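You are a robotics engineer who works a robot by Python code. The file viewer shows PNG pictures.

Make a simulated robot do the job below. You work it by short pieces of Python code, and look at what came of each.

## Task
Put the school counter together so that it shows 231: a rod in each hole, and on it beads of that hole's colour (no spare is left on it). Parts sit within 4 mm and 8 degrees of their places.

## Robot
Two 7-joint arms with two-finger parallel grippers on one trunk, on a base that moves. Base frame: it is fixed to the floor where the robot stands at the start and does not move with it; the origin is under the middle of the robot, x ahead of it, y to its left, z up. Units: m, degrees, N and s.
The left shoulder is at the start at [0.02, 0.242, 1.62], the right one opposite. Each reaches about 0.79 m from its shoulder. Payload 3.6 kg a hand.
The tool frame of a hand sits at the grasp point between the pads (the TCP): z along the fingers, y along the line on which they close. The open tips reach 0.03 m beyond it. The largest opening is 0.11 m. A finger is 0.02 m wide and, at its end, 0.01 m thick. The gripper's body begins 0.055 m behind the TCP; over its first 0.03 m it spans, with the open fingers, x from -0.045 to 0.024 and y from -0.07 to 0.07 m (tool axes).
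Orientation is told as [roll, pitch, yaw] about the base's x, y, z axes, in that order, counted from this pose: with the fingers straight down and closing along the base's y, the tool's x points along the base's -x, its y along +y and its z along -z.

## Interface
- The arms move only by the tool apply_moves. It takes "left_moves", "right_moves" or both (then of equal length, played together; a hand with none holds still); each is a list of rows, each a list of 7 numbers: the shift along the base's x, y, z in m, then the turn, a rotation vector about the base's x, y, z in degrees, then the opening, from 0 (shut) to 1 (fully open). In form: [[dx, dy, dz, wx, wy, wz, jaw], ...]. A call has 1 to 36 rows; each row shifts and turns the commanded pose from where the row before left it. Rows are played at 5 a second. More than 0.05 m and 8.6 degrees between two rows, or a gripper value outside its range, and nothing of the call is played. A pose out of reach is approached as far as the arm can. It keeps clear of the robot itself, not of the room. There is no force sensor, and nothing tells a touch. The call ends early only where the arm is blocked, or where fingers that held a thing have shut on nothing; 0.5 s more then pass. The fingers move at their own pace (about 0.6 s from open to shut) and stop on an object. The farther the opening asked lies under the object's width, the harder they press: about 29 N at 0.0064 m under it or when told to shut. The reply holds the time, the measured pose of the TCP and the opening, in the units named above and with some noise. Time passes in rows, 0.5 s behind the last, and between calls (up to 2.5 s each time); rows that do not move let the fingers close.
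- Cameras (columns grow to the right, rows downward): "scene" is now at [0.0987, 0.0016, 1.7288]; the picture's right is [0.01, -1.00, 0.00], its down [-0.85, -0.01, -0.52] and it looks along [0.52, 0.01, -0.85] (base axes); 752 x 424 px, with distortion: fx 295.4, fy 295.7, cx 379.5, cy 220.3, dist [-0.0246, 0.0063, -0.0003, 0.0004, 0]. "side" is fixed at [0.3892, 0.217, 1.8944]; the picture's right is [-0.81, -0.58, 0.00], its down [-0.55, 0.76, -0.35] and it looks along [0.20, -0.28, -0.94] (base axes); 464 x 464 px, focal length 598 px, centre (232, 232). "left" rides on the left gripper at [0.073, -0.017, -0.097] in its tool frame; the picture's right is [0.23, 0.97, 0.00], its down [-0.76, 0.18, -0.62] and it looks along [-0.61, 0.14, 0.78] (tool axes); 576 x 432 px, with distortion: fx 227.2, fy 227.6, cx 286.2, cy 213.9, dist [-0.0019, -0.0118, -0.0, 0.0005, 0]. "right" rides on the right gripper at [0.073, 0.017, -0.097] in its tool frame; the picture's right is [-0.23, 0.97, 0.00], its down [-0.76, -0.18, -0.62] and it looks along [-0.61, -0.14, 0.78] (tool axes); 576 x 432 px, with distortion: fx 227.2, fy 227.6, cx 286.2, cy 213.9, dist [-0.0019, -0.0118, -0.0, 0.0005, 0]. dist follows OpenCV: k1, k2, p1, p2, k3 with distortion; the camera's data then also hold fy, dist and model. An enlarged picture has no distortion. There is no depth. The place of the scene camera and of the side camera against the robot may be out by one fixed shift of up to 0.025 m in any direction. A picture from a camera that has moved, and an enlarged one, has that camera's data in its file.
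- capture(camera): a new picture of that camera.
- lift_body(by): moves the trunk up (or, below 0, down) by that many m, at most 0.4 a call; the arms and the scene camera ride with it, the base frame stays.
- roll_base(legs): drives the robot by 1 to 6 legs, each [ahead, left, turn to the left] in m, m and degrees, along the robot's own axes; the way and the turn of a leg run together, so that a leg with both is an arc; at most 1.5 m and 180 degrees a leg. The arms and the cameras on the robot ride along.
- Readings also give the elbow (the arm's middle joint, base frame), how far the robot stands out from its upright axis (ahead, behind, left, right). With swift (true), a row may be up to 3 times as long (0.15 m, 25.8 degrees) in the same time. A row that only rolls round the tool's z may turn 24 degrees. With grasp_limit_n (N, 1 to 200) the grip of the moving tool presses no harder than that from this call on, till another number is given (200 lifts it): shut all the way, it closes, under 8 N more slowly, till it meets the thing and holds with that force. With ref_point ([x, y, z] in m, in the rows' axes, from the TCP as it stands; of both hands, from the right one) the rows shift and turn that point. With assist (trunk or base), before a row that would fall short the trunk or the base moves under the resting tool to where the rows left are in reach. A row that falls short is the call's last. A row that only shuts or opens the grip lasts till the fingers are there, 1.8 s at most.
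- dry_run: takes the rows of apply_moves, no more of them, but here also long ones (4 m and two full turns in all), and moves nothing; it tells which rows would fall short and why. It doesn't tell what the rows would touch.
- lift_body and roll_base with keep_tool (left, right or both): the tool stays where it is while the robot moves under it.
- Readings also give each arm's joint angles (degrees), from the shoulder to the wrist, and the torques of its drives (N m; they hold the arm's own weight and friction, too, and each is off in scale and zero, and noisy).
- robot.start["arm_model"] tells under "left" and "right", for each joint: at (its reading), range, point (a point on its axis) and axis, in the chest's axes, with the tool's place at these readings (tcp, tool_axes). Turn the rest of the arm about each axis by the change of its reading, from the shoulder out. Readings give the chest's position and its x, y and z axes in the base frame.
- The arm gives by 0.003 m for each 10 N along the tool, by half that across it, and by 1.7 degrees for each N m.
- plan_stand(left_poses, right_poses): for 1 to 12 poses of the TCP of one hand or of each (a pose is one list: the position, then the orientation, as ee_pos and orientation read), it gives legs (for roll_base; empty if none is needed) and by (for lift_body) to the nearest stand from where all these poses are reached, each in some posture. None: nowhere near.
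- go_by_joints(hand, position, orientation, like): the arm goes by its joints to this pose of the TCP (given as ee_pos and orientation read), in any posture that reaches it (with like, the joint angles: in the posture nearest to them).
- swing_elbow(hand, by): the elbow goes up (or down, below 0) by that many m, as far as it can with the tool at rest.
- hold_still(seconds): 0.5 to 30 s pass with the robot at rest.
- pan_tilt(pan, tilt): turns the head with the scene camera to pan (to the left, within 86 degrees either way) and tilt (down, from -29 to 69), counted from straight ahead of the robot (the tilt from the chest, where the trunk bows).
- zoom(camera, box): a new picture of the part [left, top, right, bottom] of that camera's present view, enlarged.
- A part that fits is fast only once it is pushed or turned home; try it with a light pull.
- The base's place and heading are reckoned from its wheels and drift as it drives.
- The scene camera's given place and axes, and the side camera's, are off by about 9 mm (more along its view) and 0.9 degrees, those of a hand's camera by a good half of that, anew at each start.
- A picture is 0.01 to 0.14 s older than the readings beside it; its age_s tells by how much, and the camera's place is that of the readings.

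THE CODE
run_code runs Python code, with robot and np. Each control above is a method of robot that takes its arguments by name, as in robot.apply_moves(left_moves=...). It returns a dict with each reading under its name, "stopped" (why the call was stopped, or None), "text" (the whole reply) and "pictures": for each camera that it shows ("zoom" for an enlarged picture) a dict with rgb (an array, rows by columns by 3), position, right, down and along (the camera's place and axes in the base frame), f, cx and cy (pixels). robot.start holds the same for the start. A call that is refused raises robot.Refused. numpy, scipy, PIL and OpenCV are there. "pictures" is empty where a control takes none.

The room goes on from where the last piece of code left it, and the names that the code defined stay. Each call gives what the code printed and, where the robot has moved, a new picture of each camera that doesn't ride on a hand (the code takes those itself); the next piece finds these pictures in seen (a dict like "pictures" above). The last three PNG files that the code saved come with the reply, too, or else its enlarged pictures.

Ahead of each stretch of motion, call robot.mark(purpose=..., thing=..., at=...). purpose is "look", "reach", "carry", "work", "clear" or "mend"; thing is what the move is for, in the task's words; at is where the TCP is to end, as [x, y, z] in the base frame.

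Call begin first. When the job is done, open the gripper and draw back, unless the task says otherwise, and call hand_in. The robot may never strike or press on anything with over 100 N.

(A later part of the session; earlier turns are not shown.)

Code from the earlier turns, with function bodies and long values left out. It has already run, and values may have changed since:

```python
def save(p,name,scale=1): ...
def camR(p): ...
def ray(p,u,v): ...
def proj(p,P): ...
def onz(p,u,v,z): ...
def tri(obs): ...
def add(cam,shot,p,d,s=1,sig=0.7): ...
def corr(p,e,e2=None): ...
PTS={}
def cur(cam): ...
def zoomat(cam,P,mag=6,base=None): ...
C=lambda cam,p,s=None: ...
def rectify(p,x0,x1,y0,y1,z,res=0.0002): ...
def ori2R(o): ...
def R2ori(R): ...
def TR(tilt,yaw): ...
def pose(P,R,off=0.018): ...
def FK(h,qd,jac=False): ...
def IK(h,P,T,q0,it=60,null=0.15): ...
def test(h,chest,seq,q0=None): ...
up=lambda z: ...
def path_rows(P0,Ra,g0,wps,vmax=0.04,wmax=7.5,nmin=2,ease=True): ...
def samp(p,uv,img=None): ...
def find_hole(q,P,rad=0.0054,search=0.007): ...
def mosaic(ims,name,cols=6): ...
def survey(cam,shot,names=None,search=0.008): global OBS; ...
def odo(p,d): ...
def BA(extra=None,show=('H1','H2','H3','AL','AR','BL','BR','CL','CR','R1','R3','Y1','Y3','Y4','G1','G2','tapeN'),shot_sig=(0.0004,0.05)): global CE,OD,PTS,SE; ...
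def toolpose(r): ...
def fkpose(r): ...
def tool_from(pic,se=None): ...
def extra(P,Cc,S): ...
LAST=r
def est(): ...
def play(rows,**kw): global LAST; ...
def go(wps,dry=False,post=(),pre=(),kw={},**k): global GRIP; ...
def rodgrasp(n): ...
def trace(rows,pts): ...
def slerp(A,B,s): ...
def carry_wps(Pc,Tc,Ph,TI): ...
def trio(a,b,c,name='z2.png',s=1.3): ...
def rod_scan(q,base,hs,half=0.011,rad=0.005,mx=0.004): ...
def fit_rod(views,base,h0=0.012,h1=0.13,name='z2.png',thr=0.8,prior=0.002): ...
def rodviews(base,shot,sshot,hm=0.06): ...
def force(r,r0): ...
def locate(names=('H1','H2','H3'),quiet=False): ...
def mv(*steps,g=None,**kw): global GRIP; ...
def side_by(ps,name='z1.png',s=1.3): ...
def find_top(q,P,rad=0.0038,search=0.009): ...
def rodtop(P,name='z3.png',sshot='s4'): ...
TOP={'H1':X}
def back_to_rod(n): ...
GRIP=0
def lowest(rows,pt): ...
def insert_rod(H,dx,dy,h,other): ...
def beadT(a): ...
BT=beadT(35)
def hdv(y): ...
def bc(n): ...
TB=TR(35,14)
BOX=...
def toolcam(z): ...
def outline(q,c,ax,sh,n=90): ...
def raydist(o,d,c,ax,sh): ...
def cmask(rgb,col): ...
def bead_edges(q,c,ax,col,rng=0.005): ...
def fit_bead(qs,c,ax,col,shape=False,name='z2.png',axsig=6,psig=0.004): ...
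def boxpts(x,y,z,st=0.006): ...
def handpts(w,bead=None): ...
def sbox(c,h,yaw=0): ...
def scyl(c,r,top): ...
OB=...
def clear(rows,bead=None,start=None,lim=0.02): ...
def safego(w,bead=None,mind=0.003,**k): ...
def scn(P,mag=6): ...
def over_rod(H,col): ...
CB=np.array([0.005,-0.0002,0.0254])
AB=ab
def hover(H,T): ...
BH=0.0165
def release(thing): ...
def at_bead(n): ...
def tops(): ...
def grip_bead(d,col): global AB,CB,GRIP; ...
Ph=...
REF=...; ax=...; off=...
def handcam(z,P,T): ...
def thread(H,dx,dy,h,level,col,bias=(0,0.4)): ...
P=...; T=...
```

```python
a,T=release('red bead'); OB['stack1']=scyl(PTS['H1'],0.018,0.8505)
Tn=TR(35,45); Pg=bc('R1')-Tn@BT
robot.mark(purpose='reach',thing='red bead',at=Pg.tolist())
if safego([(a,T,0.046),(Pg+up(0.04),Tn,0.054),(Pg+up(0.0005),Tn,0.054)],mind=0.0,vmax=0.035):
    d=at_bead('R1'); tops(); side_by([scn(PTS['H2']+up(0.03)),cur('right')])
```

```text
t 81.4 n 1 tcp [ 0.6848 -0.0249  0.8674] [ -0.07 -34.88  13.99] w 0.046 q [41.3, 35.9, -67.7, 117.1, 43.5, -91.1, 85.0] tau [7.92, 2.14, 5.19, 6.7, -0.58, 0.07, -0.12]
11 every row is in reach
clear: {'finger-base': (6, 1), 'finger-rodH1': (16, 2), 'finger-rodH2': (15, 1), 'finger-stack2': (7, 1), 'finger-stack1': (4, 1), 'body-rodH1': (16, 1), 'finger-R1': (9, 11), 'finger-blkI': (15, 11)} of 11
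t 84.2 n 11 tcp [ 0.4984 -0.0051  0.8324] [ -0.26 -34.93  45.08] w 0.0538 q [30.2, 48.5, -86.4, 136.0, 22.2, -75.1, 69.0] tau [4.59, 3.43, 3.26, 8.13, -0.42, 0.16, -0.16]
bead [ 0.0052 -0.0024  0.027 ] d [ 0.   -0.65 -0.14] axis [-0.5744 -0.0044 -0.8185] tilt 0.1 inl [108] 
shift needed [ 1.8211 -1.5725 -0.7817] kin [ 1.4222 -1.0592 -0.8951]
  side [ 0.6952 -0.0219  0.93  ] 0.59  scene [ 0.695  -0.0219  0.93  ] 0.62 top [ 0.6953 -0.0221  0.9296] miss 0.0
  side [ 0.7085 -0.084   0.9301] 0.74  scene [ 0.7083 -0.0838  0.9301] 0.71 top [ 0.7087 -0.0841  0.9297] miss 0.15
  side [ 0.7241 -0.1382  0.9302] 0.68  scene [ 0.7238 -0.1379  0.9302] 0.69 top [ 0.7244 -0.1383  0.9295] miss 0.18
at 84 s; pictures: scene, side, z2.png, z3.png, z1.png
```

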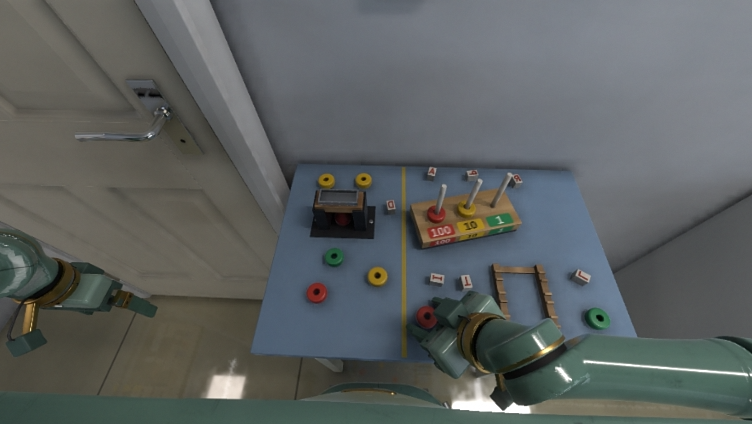

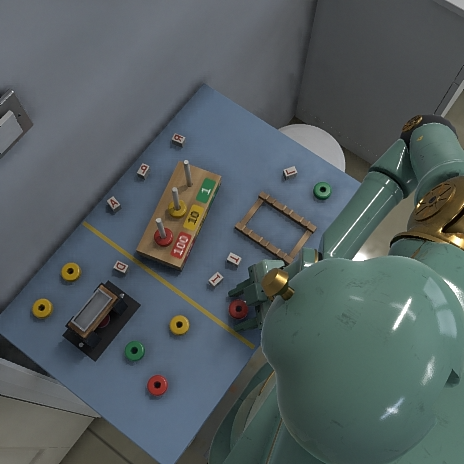

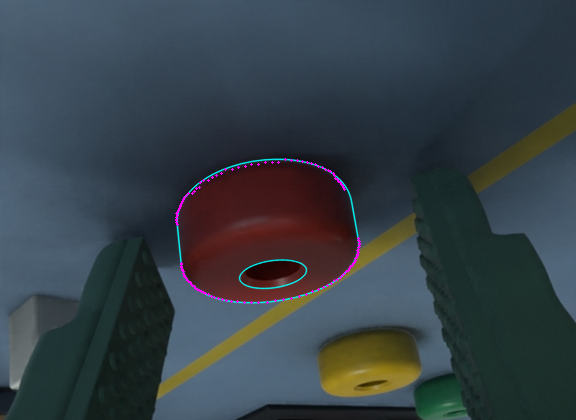

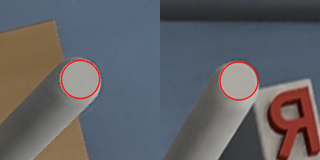

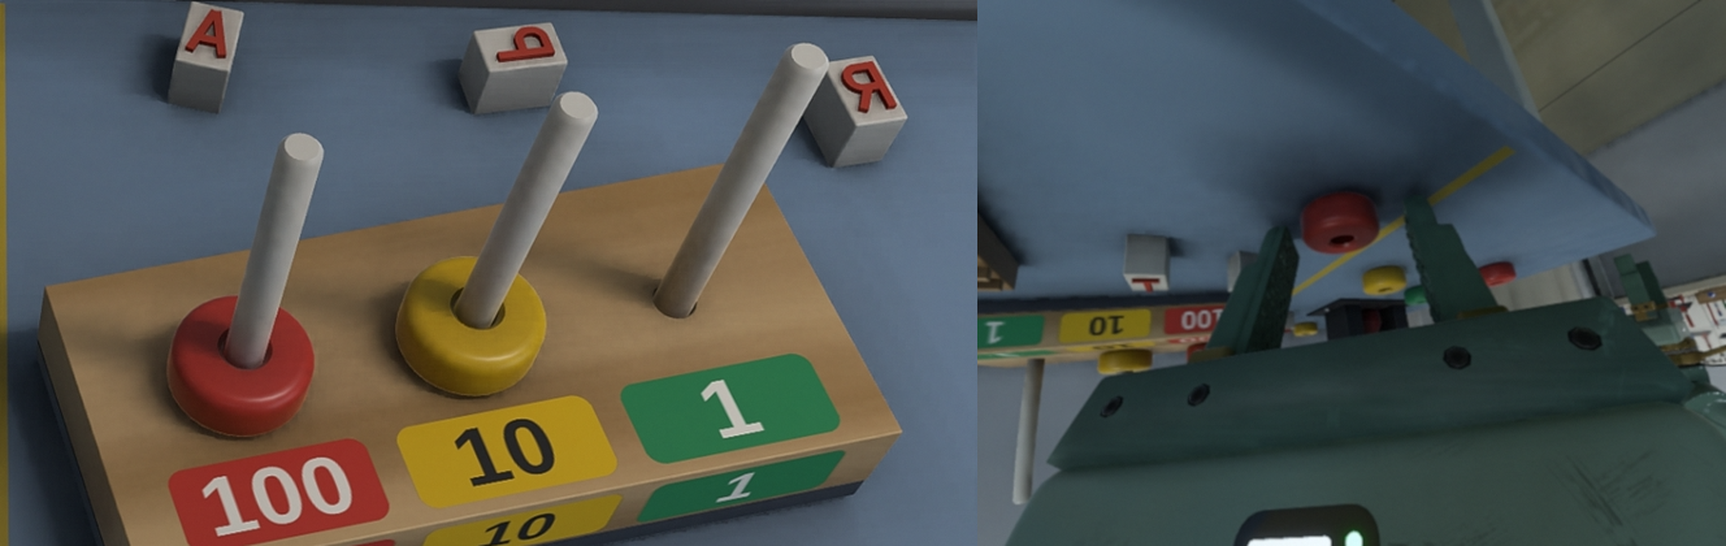

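```python
def carry_bead(H,thing,level,col,Tt=None):
    global REF,off,ax
    Tt=TB if Tt is None else Tt
    P,T=est(); Ph=hover(H,Tt); m=P+(Ph-P)*0.55; m[2]=Ph[2]-0.005
    robot.mark(purpose='carry',thing=thing,at=(Ph-up(0.102-level*BH)).tolist())
    if safego([(P+(Ph-P)*[.03,.03,0]+up(0.035),T,0),(m,slerp(T,Tt,0.6),0),(Ph+up(0.012),Tt,0),(Ph,Tt,0)],(CB,AB)):
        off,ax=over_rod(H,col); REF=LAST
OB.pop('R1')
if grip_bead([1.7,-1.3,-1.0],'R'): carry_bead('H1','red bead',1,'R')
```

```text
t 85.2 n 2 tcp [ 0.4999 -0.006   0.8317] [  0.   -35.13  44.96] w 0.0341 q [30.2, 48.9, -86.3, 135.8, 22.0, -74.1, 68.7] tau [3.76, 3.23, 2.75, 7.49, -0.3, 0.25, -0.15]
bead [ 0.0048 -0.0003  0.0266] d [-0.09 -0.3   0.32] axis [-0.5736  0.0003 -0.8192] tilt 0.1 inl [85] 
9 right hand would fall short: row 3, 4 (row 3: joint 4 at its end (1 is at the shoulder); short by 0.024 m and 2.0 degrees; another posture of the arm reaches the last pose; with assist the robot looks for a place from which the rows are in reach)
clear: {'bead-rodH1': (6, 9), 'finger-rodH1': (14, 9)} of 9
NOT PLAYED
at 85 s; pictures: scene, side, z2.png
```

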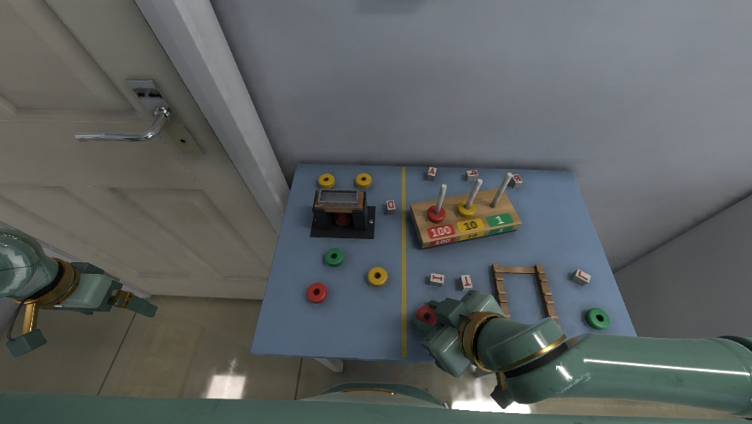

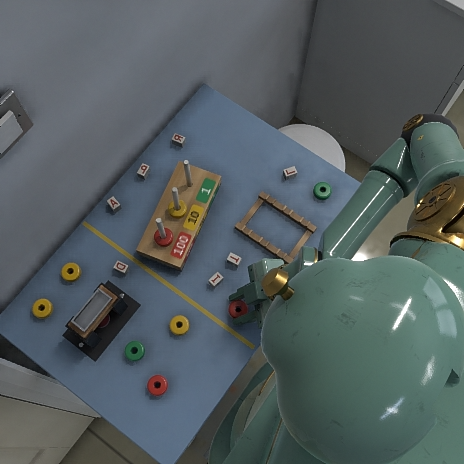

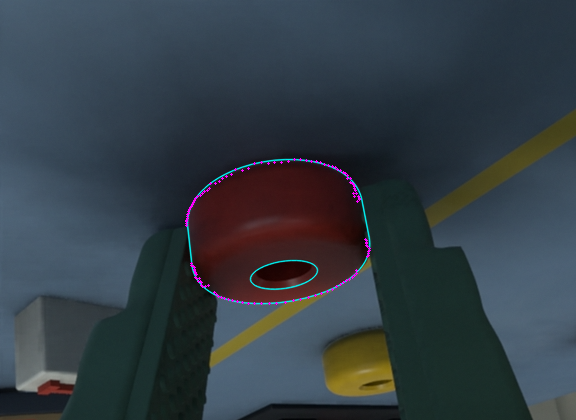

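```python
def carry_bead(H,thing,level,col,Tt=None):
    global REF,off,ax
    Tt=TB if Tt is None else Tt
    P,T=est(); Ph=hover(H,Tt); D=(Ph-P)*[1,1,0]; m=Ph-D/np.linalg.norm(D)*0.05; m[2]=Ph[2]+0.002
    robot.mark(purpose='carry',thing=thing,at=(Ph-up(0.102-level*BH)).tolist())
    if safego([(P+D*0.05+up(0.032),T,0),(m,slerp(T,Tt,0.8),0),(Ph+up(0.011),Tt,0),(Ph,Tt,0)],(CB,AB)):
        off,ax=over_rod(H,col); REF=LAST
carry_bead('H1','red bead',1,'R')
```

```text
9 right hand would fall short: row 4 (row 4: joint 4 at its end (1 is at the shoulder); short by 0.022 m and 3.0 degrees; another posture of the arm reaches the last pose; with assist the robot looks for a place from which the rows are in reach)
clear: {'bead-rodH1': (6, 9), 'finger-rodH1': (14, 9)} of 9
NOT PLAYED
at 85 s; pictures: scene, side
```

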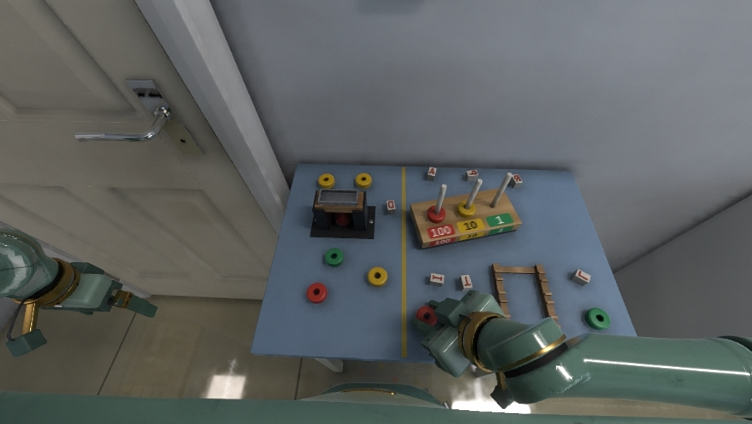

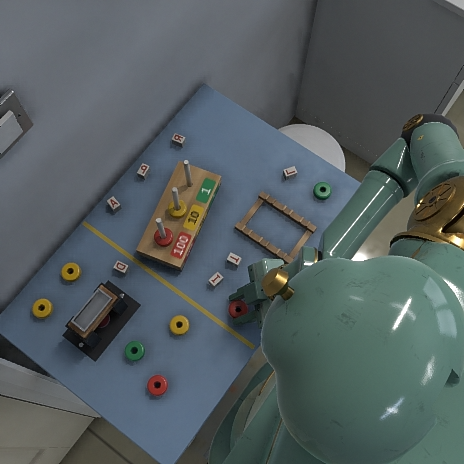

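```python
P,T=est(); Ph=hover('H1',TB)
w=[(P+[0.015,0,0.032],T,0),([0.595,-0.008,0.895],slerp(T,TB,0.45),0),([0.648,-0.018,Ph[2]],slerp(T,TB,0.85),0),(Ph+up(0.011),TB,0),(Ph,TB,0)]
if safego(w,(CB,AB)):
    off,ax=over_rod('H1','R'); REF=LAST
```

```text
9 every row is in reach
clear: {'finger-blkI': (18, 2), 'bead-blkI': (18, 3), 'bead-rodH1': (6, 9), 'finger-rodH1': (14, 9)} of 9
t 87.4 n 9 tcp [ 0.6854 -0.0242  0.9687] [  0.14 -35.29  13.8 ] w 0.0341 q [52.7, 37.1, -64.3, 127.7, 64.0, -109.0, 94.8] tau [8.68, 1.98, 5.64, 5.52, -0.7, 0.13, -0.2]
bead [ 0.0045 -0.0002  0.0271] d [-0.38  0.1   0.53] axis [-0.5817 -0.0043 -0.8134] tilt 0.6 inl [112] 
 kin offset [ 2.01  0.5  14.03] axis [ 0.0062 -0.0049  1.    ]
 rod seen at 0.1 w 0.01003 51 -> lateral offset 0.18 n [-0.1052  0.9944  0.    ]
bead [ 0.6967 -0.0216  0.9442] d [-0.41 -0.02  0.19] axis [ 0.0084 -0.0044  1.    ] tilt 0.1 inl [38, 0, 109] 
 OFFSET [ 1.62  0.38 14.22]
at 87 s; pictures: scene, side, z2.png, z3.png, z1.png
```

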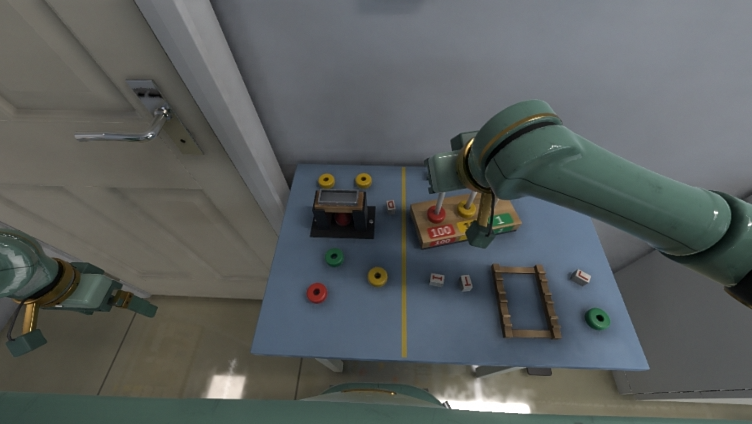

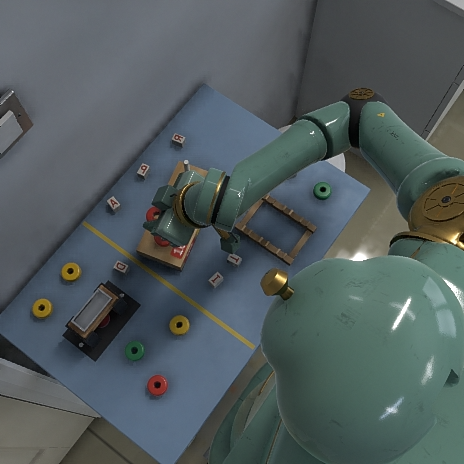

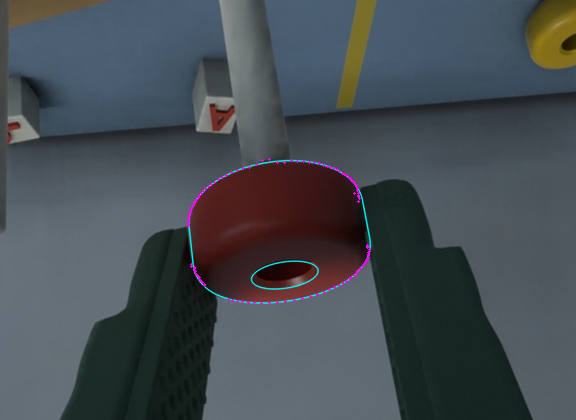

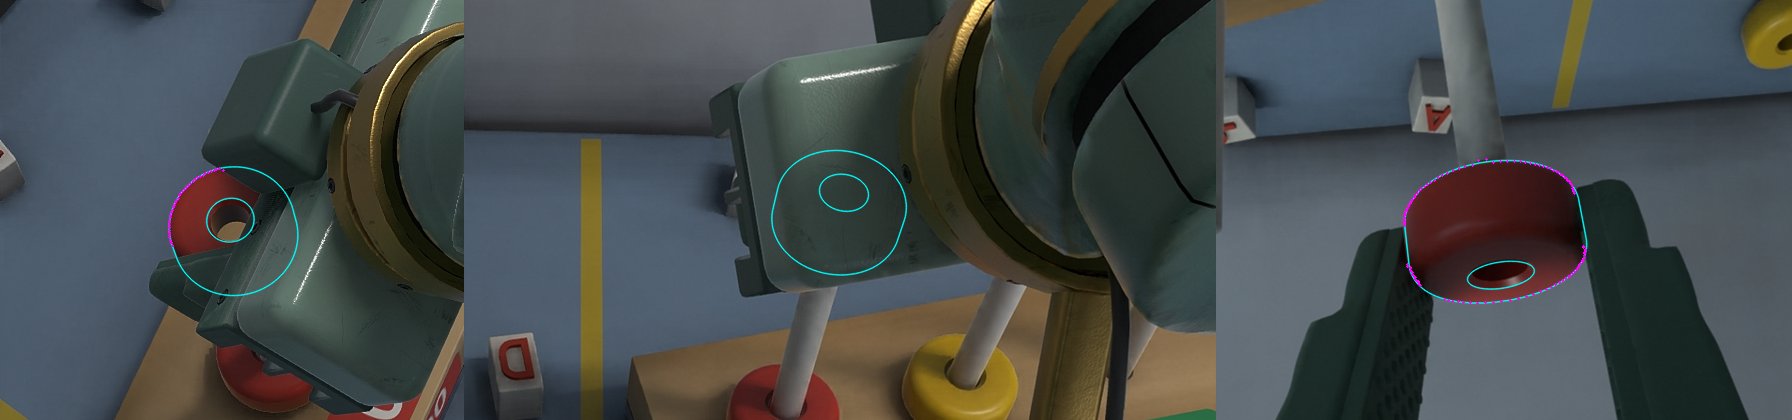

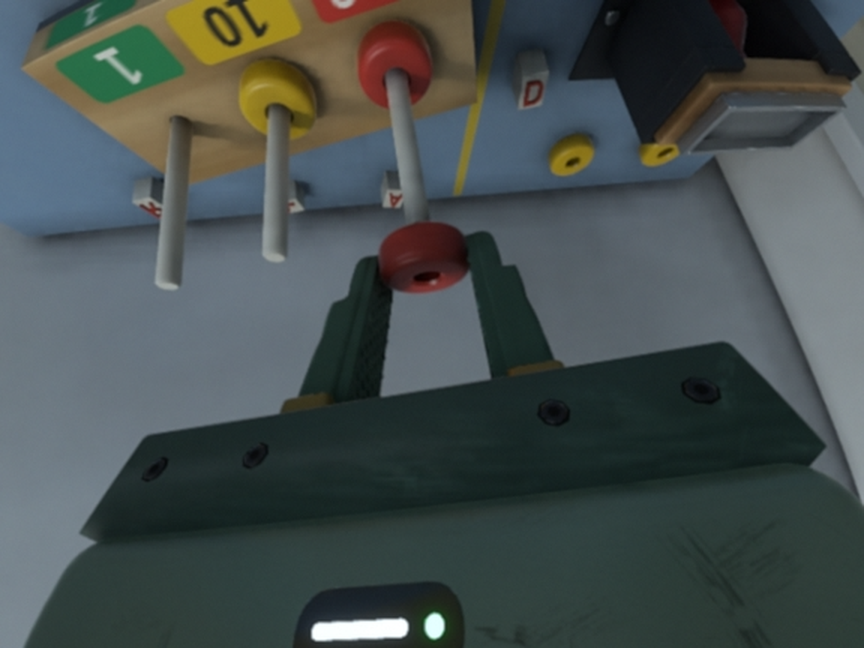

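```python
print(thread('H1',-1.8,-0.1,14.2,1,'R',bias=(-0.2,0.4)))
```

```text
t 89.2 n 4 tcp [ 0.6841 -0.0242  0.9472] [  0.12 -35.25  13.88] w 0.0341 q [50.0, 37.3, -65.6, 126.5, 59.1, -105.4, 93.0] tau [9.05, 1.89, 5.63, 5.75, -0.59, 0.11, -0.18]
bead [ 0.0042 -0.0003  0.0275] d [-0.59  0.03  0.92] axis [-0.5769 -0.0069 -0.8168] tilt 0.5 inl [109] 
F [ 0.8  0.1 -1. ]
bead [ 0.694  -0.0214  0.9231] d [-1.23  0.36  0.41] axis [-0.0021 -0.0001  1.    ] tilt 0.2 inl [35, 72] 
lat [0.4988 0.1117] rest 63.67120654920466
t 90.5 n 5 tcp [ 0.683  -0.024   0.8837] [  0.12 -35.32  13.86] w 0.0341 q [45.1, 37.3, -70.1, 119.9, 46.3, -93.1, 88.5] tau [8.16, 1.98, 5.36, 6.45, -0.67, 0.11, -0.2]
bead [ 0.0041 -0.0005  0.0279] d [-0.73 -0.25  1.32] axis [-0.569   0.0028 -0.8223] tilt 0.3 inl [48] 
F [ 3.3  0.7 -1.5] bead rel hole [-1.1252  0.3366 25.7523]
True
at 91 s; pictures: scene, side, z3.png, z2.png, z1.png
```

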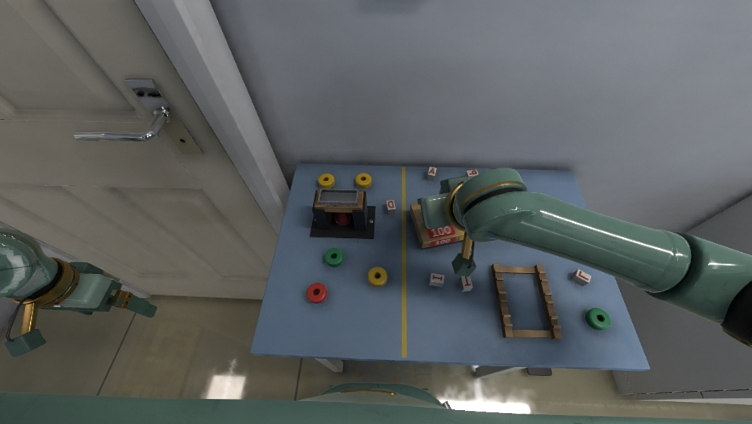

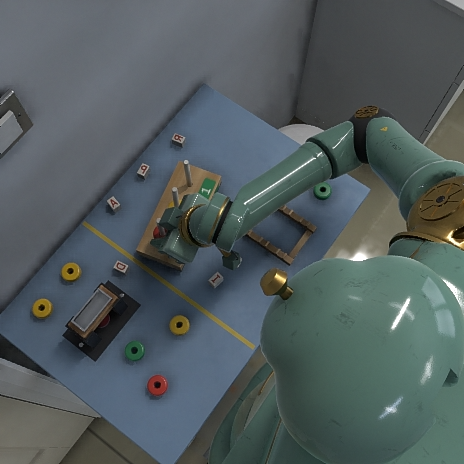

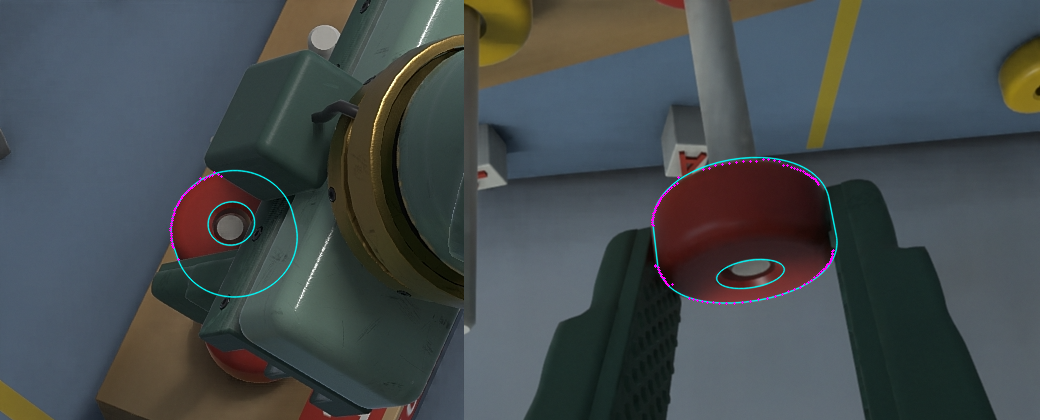

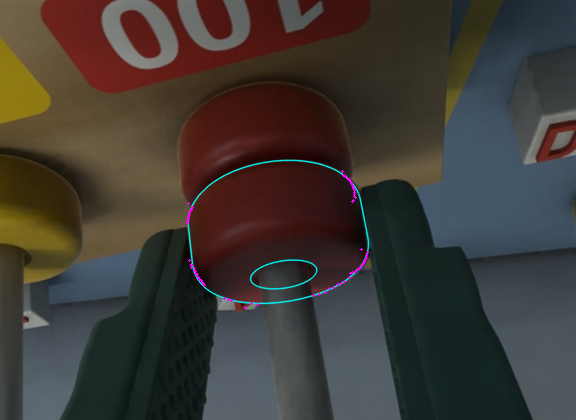

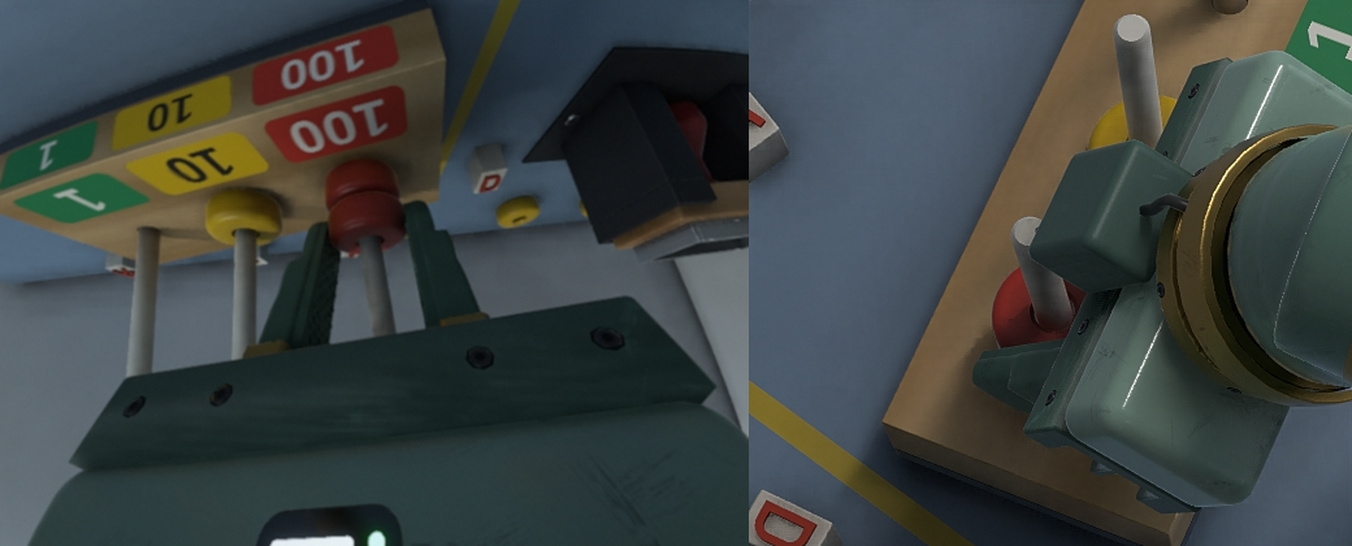

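```python
a,T=release('red bead'); OB['stack1']=scyl(PTS['H1'],0.018,0.867); a=a-up(0.018)
Tn=TR(35,30); Pg=bc('Y1')-Tn@BT
robot.mark(purpose='reach',thing='yellow bead',at=Pg.tolist())
if safego([(a,T,0.046),(Pg+up(0.04),Tn,0.054),(Pg+up(0.0003),Tn,0.054)],mind=0.0,vmax=0.035):
    d=at_bead('Y1'); tops(); side_by([scn(PTS['H2']+up(0.03)),cur('right')])
```

```text
t 91.1 n 1 tcp [ 0.684  -0.024   0.8837] [  0.23 -34.74  13.84] w 0.0458 q [45.3, 37.2, -70.0, 119.6, 47.2, -93.3, 88.3] tau [8.66, 1.45, 5.38, 6.3, -0.61, 0.09, -0.15]
9 every row is in reach
clear: {'finger-rodH1': (17, 1), 'finger-rodH2': (17, 1), 'finger-stack2': (10, 1), 'finger-stack1': (4, 1), 'finger-Y1': (9, 9)} of 9
t 93.4 n 9 tcp [0.5679 0.0821 0.8316] [ -0.42 -35.05  30.33] w 0.0529 q [38.0, 25.4, -85.4, 120.6, 31.7, -94.3, 88.8] tau [6.33, -0.11, 4.15, 7.78, -0.52, 0.13, -0.21]
bead [ 0.0045 -0.      0.0271] d [-0.29 -0.67  0.75] axis [-0.5736 -0.008  -0.8191] tilt 0.1 inl [110] 
shift needed [ 0.73    0.4052 -0.4965] kin [-0.1867  0.6506 -0.054 ]
  side [ 0.6948 -0.0215  0.93  ] 0.53  scene [ 0.6949 -0.0215  0.93  ] 0.63 top [ 0.6947 -0.0215  0.9303] miss 0.0
  side [ 0.7085 -0.084   0.9301] 0.74  scene [ 0.7087 -0.0841  0.9301] 0.71 top [ 0.7084 -0.0839  0.9305] miss 0.06
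  side [ 0.7241 -0.1382  0.9302] 0.69  scene [ 0.7241 -0.1383  0.9302] 0.72 top [ 0.7241 -0.1382  0.9302] miss 0.09
at 93 s; pictures: scene, side, z2.png, z3.png, z1.png
```

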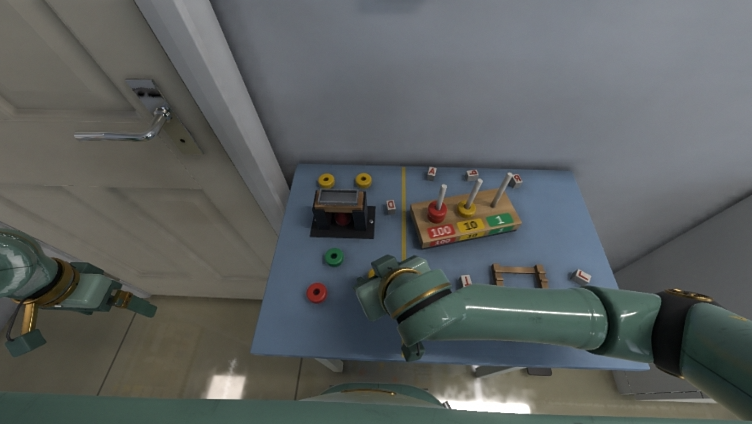

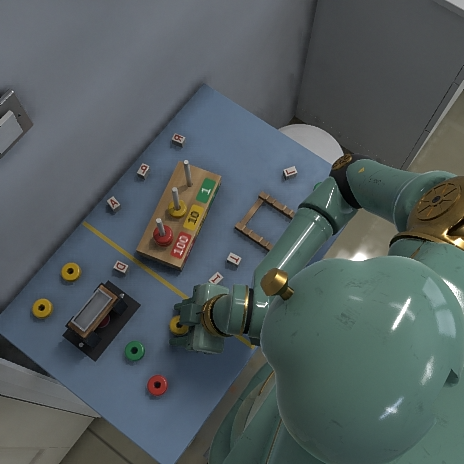

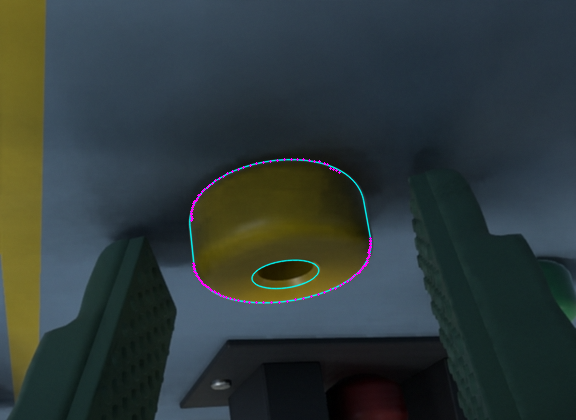

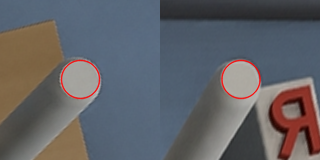

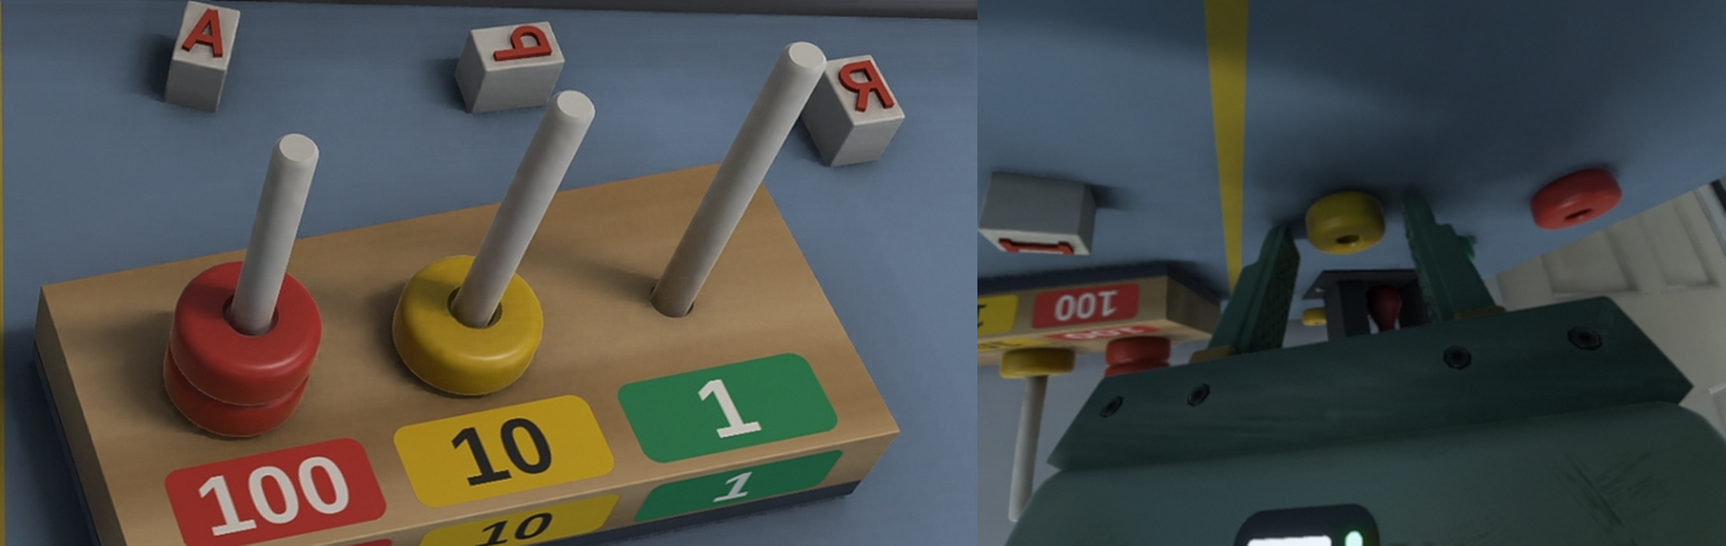

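```python
print('elbow',LAST['right_elbow'])
OB.pop('Y1')
if grip_bead([0.5,0.4,-0.6],'Y'):
    P,T=est(); Ph=hover('H2',TB)
    robot.mark(purpose='carry',thing='yellow bead',at=(Ph-up(0.086)).tolist())
    w=[(P+[0.006,-0.006,0.032],T,0),([0.615,0.015,0.92],slerp(T,TB,0.5),0),([0.657,-0.045,Ph[2]+0.006],slerp(T,TB,0.85),0),(Ph+up(0.011),TB,0),(Ph,TB,0)]
    if safego(w,(CB,AB)):
        off,ax=over_rod('H2','Y'); REF=LAST; print(TOP['H2'])
```

```text
elbow [0.4533, -0.2588, 0.978]
t 94.6 n 2 tcp [0.5685 0.083  0.831 ] [ -0.43 -34.99  30.37] w 0.0351 q [38.0, 25.3, -85.3, 120.4, 31.8, -94.2, 88.6] tau [6.54, -0.64, 4.01, 7.47, -0.64, 0.12, -0.16]
bead [ 0.0047 -0.0002  0.0253] d [-0.25 -0.21 -0.89] axis [-0.5821 -0.0057 -0.8131] tilt 0.6 inl [103] 
10 every row is in reach
clear: {'bead-rodH1': (15, 7), 'bead-rodH2': (6, 10), 'finger-rodH2': (11, 10)} of 10
t 97.0 n 10 tcp [ 0.6984 -0.0858  0.9675] [  0.37 -35.11  13.99] w 0.0351 q [49.9, 48.1, -58.8, 128.2, 64.4, -97.5, 83.3] tau [8.44, 3.44, 5.95, 5.12, -0.5, 0.21, -0.2]
bead [ 0.0042 -0.0004  0.0261] d [-0.51 -0.19  0.73] axis [-0.5831  0.0022 -0.8124] tilt 0.5 inl [111] 
 kin offset [ 1.12  0.85 13.75] axis [ 0.0102 -0.0006  0.9999]
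 rod seen at 0.92 w 0.00993 56 -> lateral offset -0.2 n [-0.1066  0.9943  0.    ]
bead [ 0.7091 -0.0842  0.9441] d [-0.7  -0.01  0.34] axis [0.0137 0.0003 0.9999] tilt 0.2 inl [17, 1, 107] 
 OFFSET [ 0.52 -0.08 14.09]
[ 0.7086 -0.0841  0.93  ]
at 97 s; pictures: scene, side, z2.png, z3.png, z1.png
```

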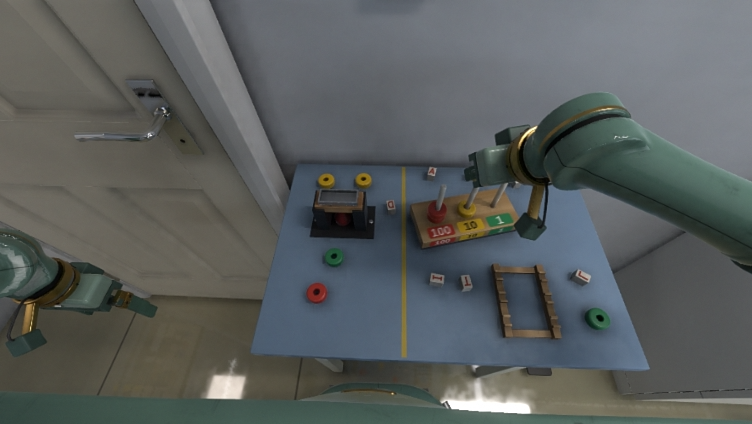

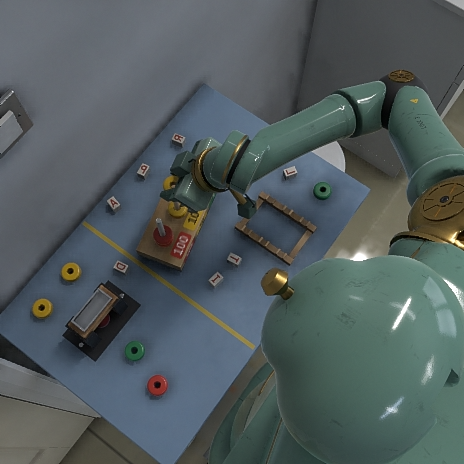

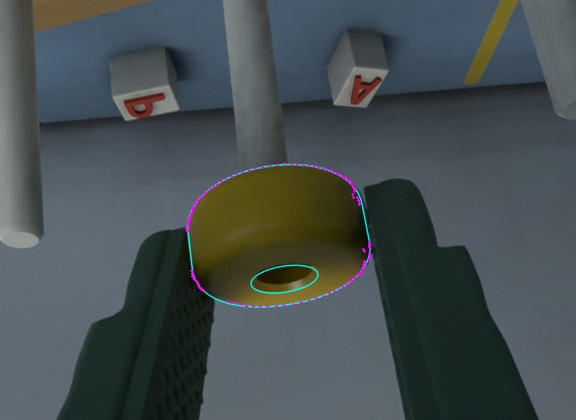

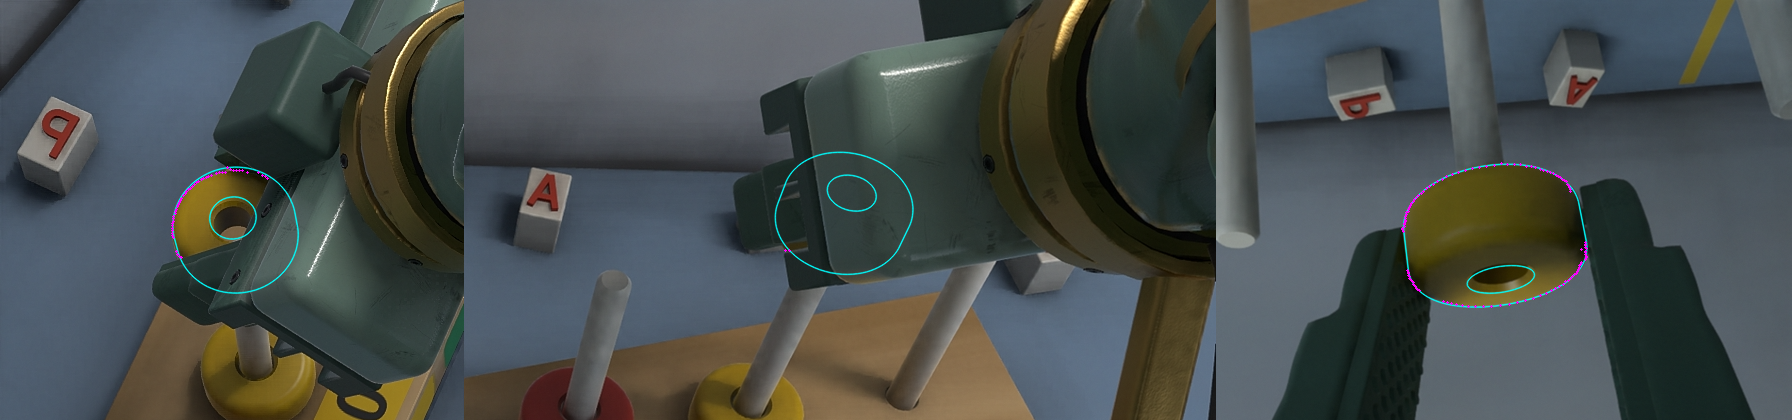

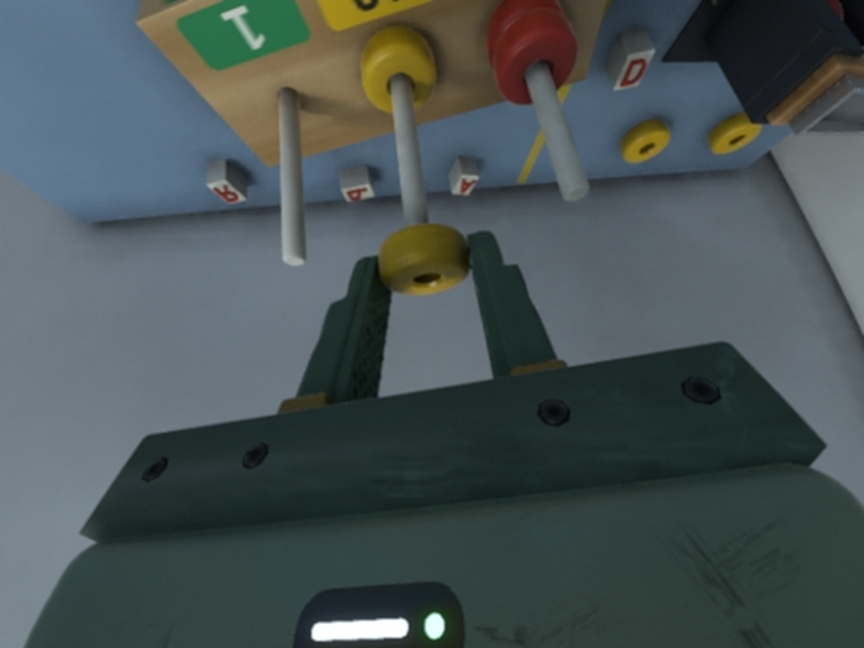

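```python
print(thread('H2',-0.7,0.2,14.0,1,'Y',bias=(0,0.6)))
X=rodtop(PTS['H2']+up(0.0965))
```

```text
t 98.4 n 4 tcp [ 0.6966 -0.0865  0.9453] [  0.39 -35.1   13.96] w 0.0351 q [46.9, 48.0, -59.7, 126.5, 59.6, -93.6, 81.4] tau [8.83, 3.58, 5.88, 5.54, -0.51, 0.08, -0.11]
bead [ 0.0041 -0.0004  0.0261] d [-0.57 -0.19  0.8 ] axis [-0.5836 -0.0045 -0.812 ] tilt 0.1 inl [115] 
F [ 1.8  0.2 -1.2]
bead [ 0.7081 -0.0839  0.9215] d [ 1.03  0.1  -0.39] axis [ 0.0113 -0.0087  0.9999] tilt 0.0 inl [35, 114] 
lat [2.0279 4.5023] rest 63.01309900281071
t 99.8 n 5 tcp [ 0.6996 -0.082   0.884 ] [  0.38 -35.    14.04] w 0.0351 q [41.0, 45.3, -62.4, 119.2, 48.0, -83.7, 77.0] tau [7.94, 2.98, 5.6, 6.21, -0.63, 0.2, -0.14]
bead [ 0.0046 -0.0002  0.0254] d [-0.11  0.    0.03] axis [-0.58   -0.0147 -0.8145] tilt 0.5 inl [64] 
F [ 3.4 -0.8 -1.1] bead rel hole [ 0.4333  0.6125 27.0012]
True
  side [ 0.7109 -0.0781  0.9301] 0.55  scene [ 0.71   -0.0738  0.9301] 0.28 top [ 0.7117 -0.0766  0.9282] miss 3.99
at 100 s; pictures: scene, side, z2.png, z1.png, z3.png
```

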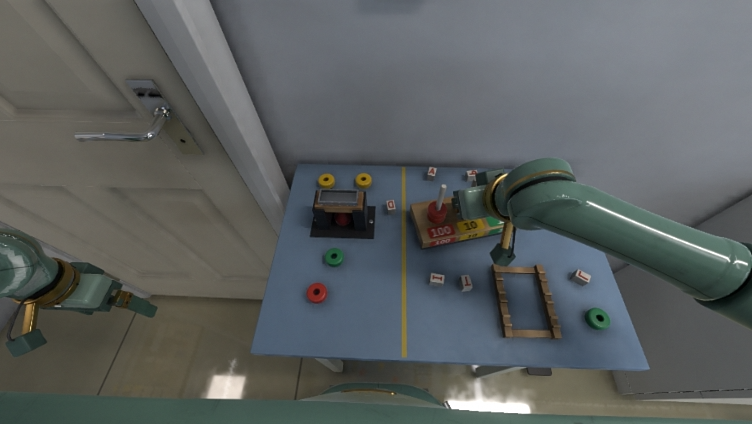

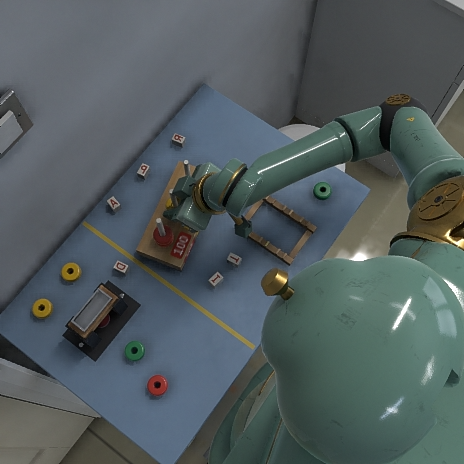

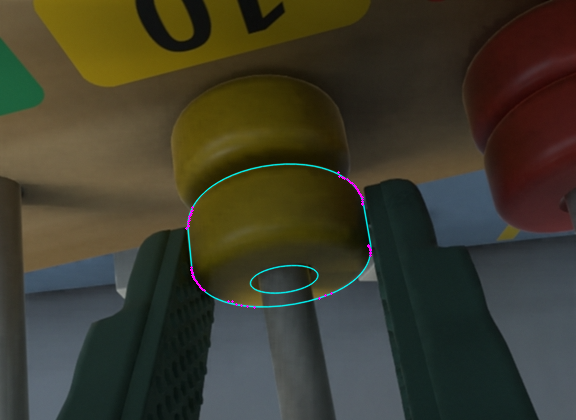

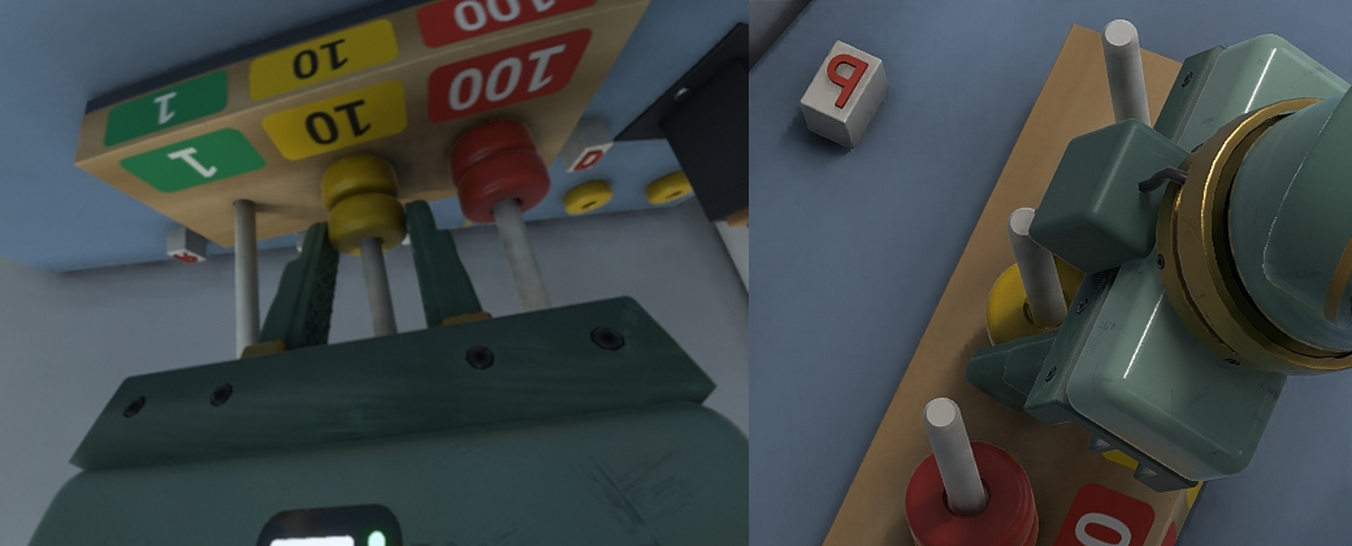

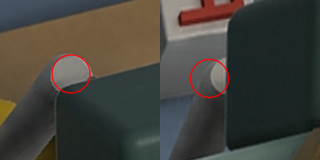

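```python
P,T=est(); robot.mark(purpose='clear',thing='yellow bead',at=(P+up(0.09)).tolist())
mv((0,0,-1.2),g=0.046); OB['stack2']=scyl(PTS['H2'],0.018,0.867)
P,T=est()
def y3path(tilt,yaw):
    Tn=TR(tilt,yaw); bt=beadT(tilt)+0.003*np.array([-np.cos(np.radians(tilt)),0,np.sin(np.radians(tilt))]); Pg=bc('Y3')-Tn@bt
    return [(P+up(0.065)-hdv(14)*0.004,T,0.046),([0.715,-0.045,0.985],slerp(T,Tn,0.25),0.048),([0.785,0.095,0.95],slerp(T,Tn,0.95),0.052),(Pg+up(0.05),Tn,0.052),(Pg+up(0.001),Tn,0.052)],bt,Pg,Tn
for tilt,yaw in((10,14),(15,30),(20,35),(20,45),(25,45),(15,45)):
    w,bt,Pg,Tn=y3path(tilt,yaw); print(tilt,yaw,bt); rows=go(w,dry=True,vmax=0.035); clear(rows,lim=0.03)
```

```text
t 100.6 n 1 tcp [ 0.6998 -0.0814  0.8824] [  0.36 -35.02  13.96] w 0.0462 q [40.9, 45.4, -62.4, 119.1, 47.8, -83.6, 77.0] tau [8.03, 2.89, 5.48, 6.06, -0.54, 0.16, -0.13]
10 14 [0.004 0.    0.025]
13 every row is in reach
clear: {'finger-base': (23, 1), 'finger-rodH1': (11, 4), 'finger-rodH2': (10, 4), 'finger-rodH3': (17, 1), 'finger-stack2': (4, 1), 'finger-stack1': (7, 1), 'body-rodH1': (24, 1), 'body-rodH2': (24, 1), 'body-rodH3': (23, 1), 'body-wall': (16, 11), 'finger-Y3': (8, 13), 'finger-Y2': (27, 13), 'cam-tray': (10, 13), 'cam-dev': (27, 13)} of 13
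15 30 [0.0036 0.     0.0255]
13 every row is in reach
clear: {'finger-base': (23, 1), 'finger-rodH1': (10, 4), 'finger-rodH2': (10, 4), 'finger-rodH3': (17, 1), 'finger-stack2': (4, 1), 'finger-stack1': (7, 1), 'body-rodH1': (24, 1), 'body-rodH2': (24, 1), 'body-rodH3': (23, 1), 'body-wall': (21, 11), 'finger-wall': (24, 11), 'finger-Y3': (8, 13), 'body-tray': (19, 13), 'finger-Y2': (26, 13), 'body-dev': (15, 13), 'cam-tray': (19, 13), 'cam-dev': (21, 13)} of 13
20 35 [0.0032 0.     0.0261]
13 every row is in reach
clear: {'finger-base': (23, 1), 'finger-rodH1': (10, 4), 'finger-rodH2': (10, 4), 'finger-rodH3': (17, 1), 'finger-stack2': (4, 1), 'finger-stack1': (7, 1), 'body-rodH1': (24, 1), 'body-rodH2': (24, 1), 'body-rodH3': (23, 1), 'finger-wall': (22, 11), 'body-wall': (25, 11), 'finger-Y3': (8, 13), 'body-tray': (10, 13), 'body-dev': (7, 13), 'finger-Y2': (27, 13), 'finger-dev': (26, 13), 'cam-dev': (23, 13)} of 13
20 45 [0.0032 0.     0.0261]
13 every row is in reach
clear: {'finger-base': (23, 1), 'finger-rodH1': (10, 4), 'finger-rodH2': (10, 4), 'finger-rodH3': (17, 1), 'finger-stack2': (4, 1), 'finger-stack1': (7, 1), 'body-rodH1': (24, 1), 'body-rodH2': (24, 1), 'body-rodH3': (23, 1), 'body-wall': (17, 11), 'finger-wall': (19, 11), 'finger-Y3': (8, 13), 'body-tray': (8, 13), 'body-dev': (5, 13), 'finger-dev': (25, 13)} of 13
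25 45 [0.0029 0.     0.0267]
13 every row is in reach
clear: {'finger-base': (23, 1), 'finger-rodH1': (10, 4), 'finger-rodH2': (10, 4), 'finger-rodH3': (17, 1), 'finger-stack2': (4, 1), 'finger-stack1': (7, 1), 'body-rodH1': (24, 1), 'body-rodH2': (24, 1), 'body-rodH3': (23, 1), 'finger-wall': (20, 11), 'body-wall': (23, 11), 'body-tray': (4, 13), 'finger-dev': (19, 13), 'finger-Y3': (8, 13), 'finger-tray': (26, 13), 'body-dev': (0, 13)} of 13
15 45 [0.0036 0.     0.0255]
13 every row is in reach
clear: {'finger-base': (23, 1), 'finger-rodH1': (10, 4), 'finger-rodH2': (10, 4), 'finger-rodH3': (17, 1), 'finger-stack2': (4, 1), 'finger-stack1': (7, 1), 'body-rodH1': (24, 1), 'body-rodH2': (24, 1), 'body-rodH3': (23, 1), 'body-wall': (11, 11), 'finger-wall': (19, 11), 'finger-Y3': (8, 13), 'body-tray': (15, 13), 'body-dev': (11, 13), 'finger-dev': (30, 13)} of 13
at 101 s; pictures: scene, side
```

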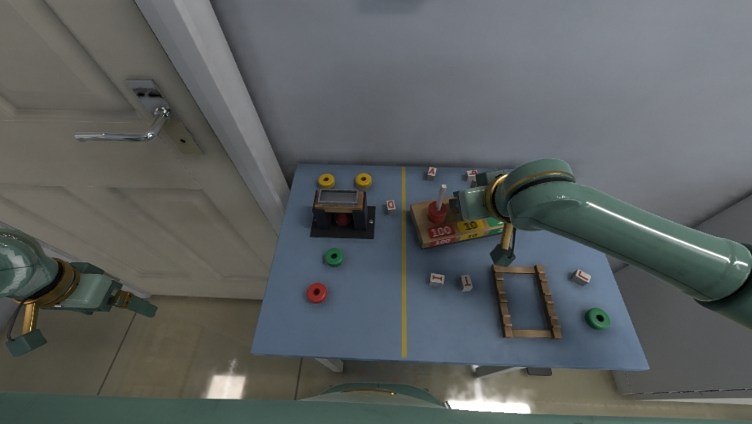

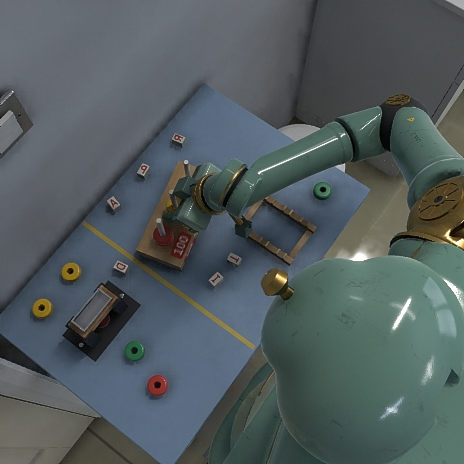

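```python
w,bt,Pg,Tn=y3path(13,29); BT35=BT.copy(); BT=bt
w[0]=(P+up(0.075)-hdv(14)*0.004,T,0.046); w[1]=([0.715,-0.045,0.99],w[1][1],0.048)
robot.mark(purpose='reach',thing='yellow bead',at=Pg.tolist())
if safego(w,mind=0.002,vmax=0.03):
    d=at_bead('Y3'); print(LAST['right_elbow']); side_by([scn(bc('Y3')+[-0.05,0,0.08],3),cur('right')])
    c,sc,im=find_top(C('side',zoomat('side',PTS['H2']+up(0.0965),6),'d0'),np.r_[PTS['H2'][:2],0.930]); print('H2 top',c,sc); mosaic([im],'z3.png')
```

```text
15 every row is in reach
clear: {'finger-rodH1': (15, 4), 'finger-rodH2': (13, 4), 'finger-rodH3': (17, 1), 'finger-stack2': (4, 1), 'finger-stack1': (7, 1), 'body-wall': (18, 13), 'finger-Y3': (8, 15), 'cam-tray': (17, 15), 'body-dev': (19, 15)} of 15
t 104.0 n 15 tcp [0.801  0.1259 0.8314] [ -0.07 -13.26  29.06] w 0.0521 q [63.0, -5.4, -69.1, 48.1, 69.6, -84.7, 45.9] tau [12.57, -2.05, 3.81, 5.98, -0.27, 0.27, -0.11]
bead [ 0.0024 -0.0003  0.0255] d [-0.68 -0.83  1.32] axis [-0.2283 -0.0014 -0.9736] tilt 0.1 inl [81] 
shift needed [1.3804 0.4116 0.1005] kin [0.134  0.6659 1.2265]
[0.5611, -0.0991, 1.0665]
H2 top [ 0.718  -0.0745  0.93  ] 0.1735157
at 104 s; pictures: scene, side, z2.png, z1.png, z3.png
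```

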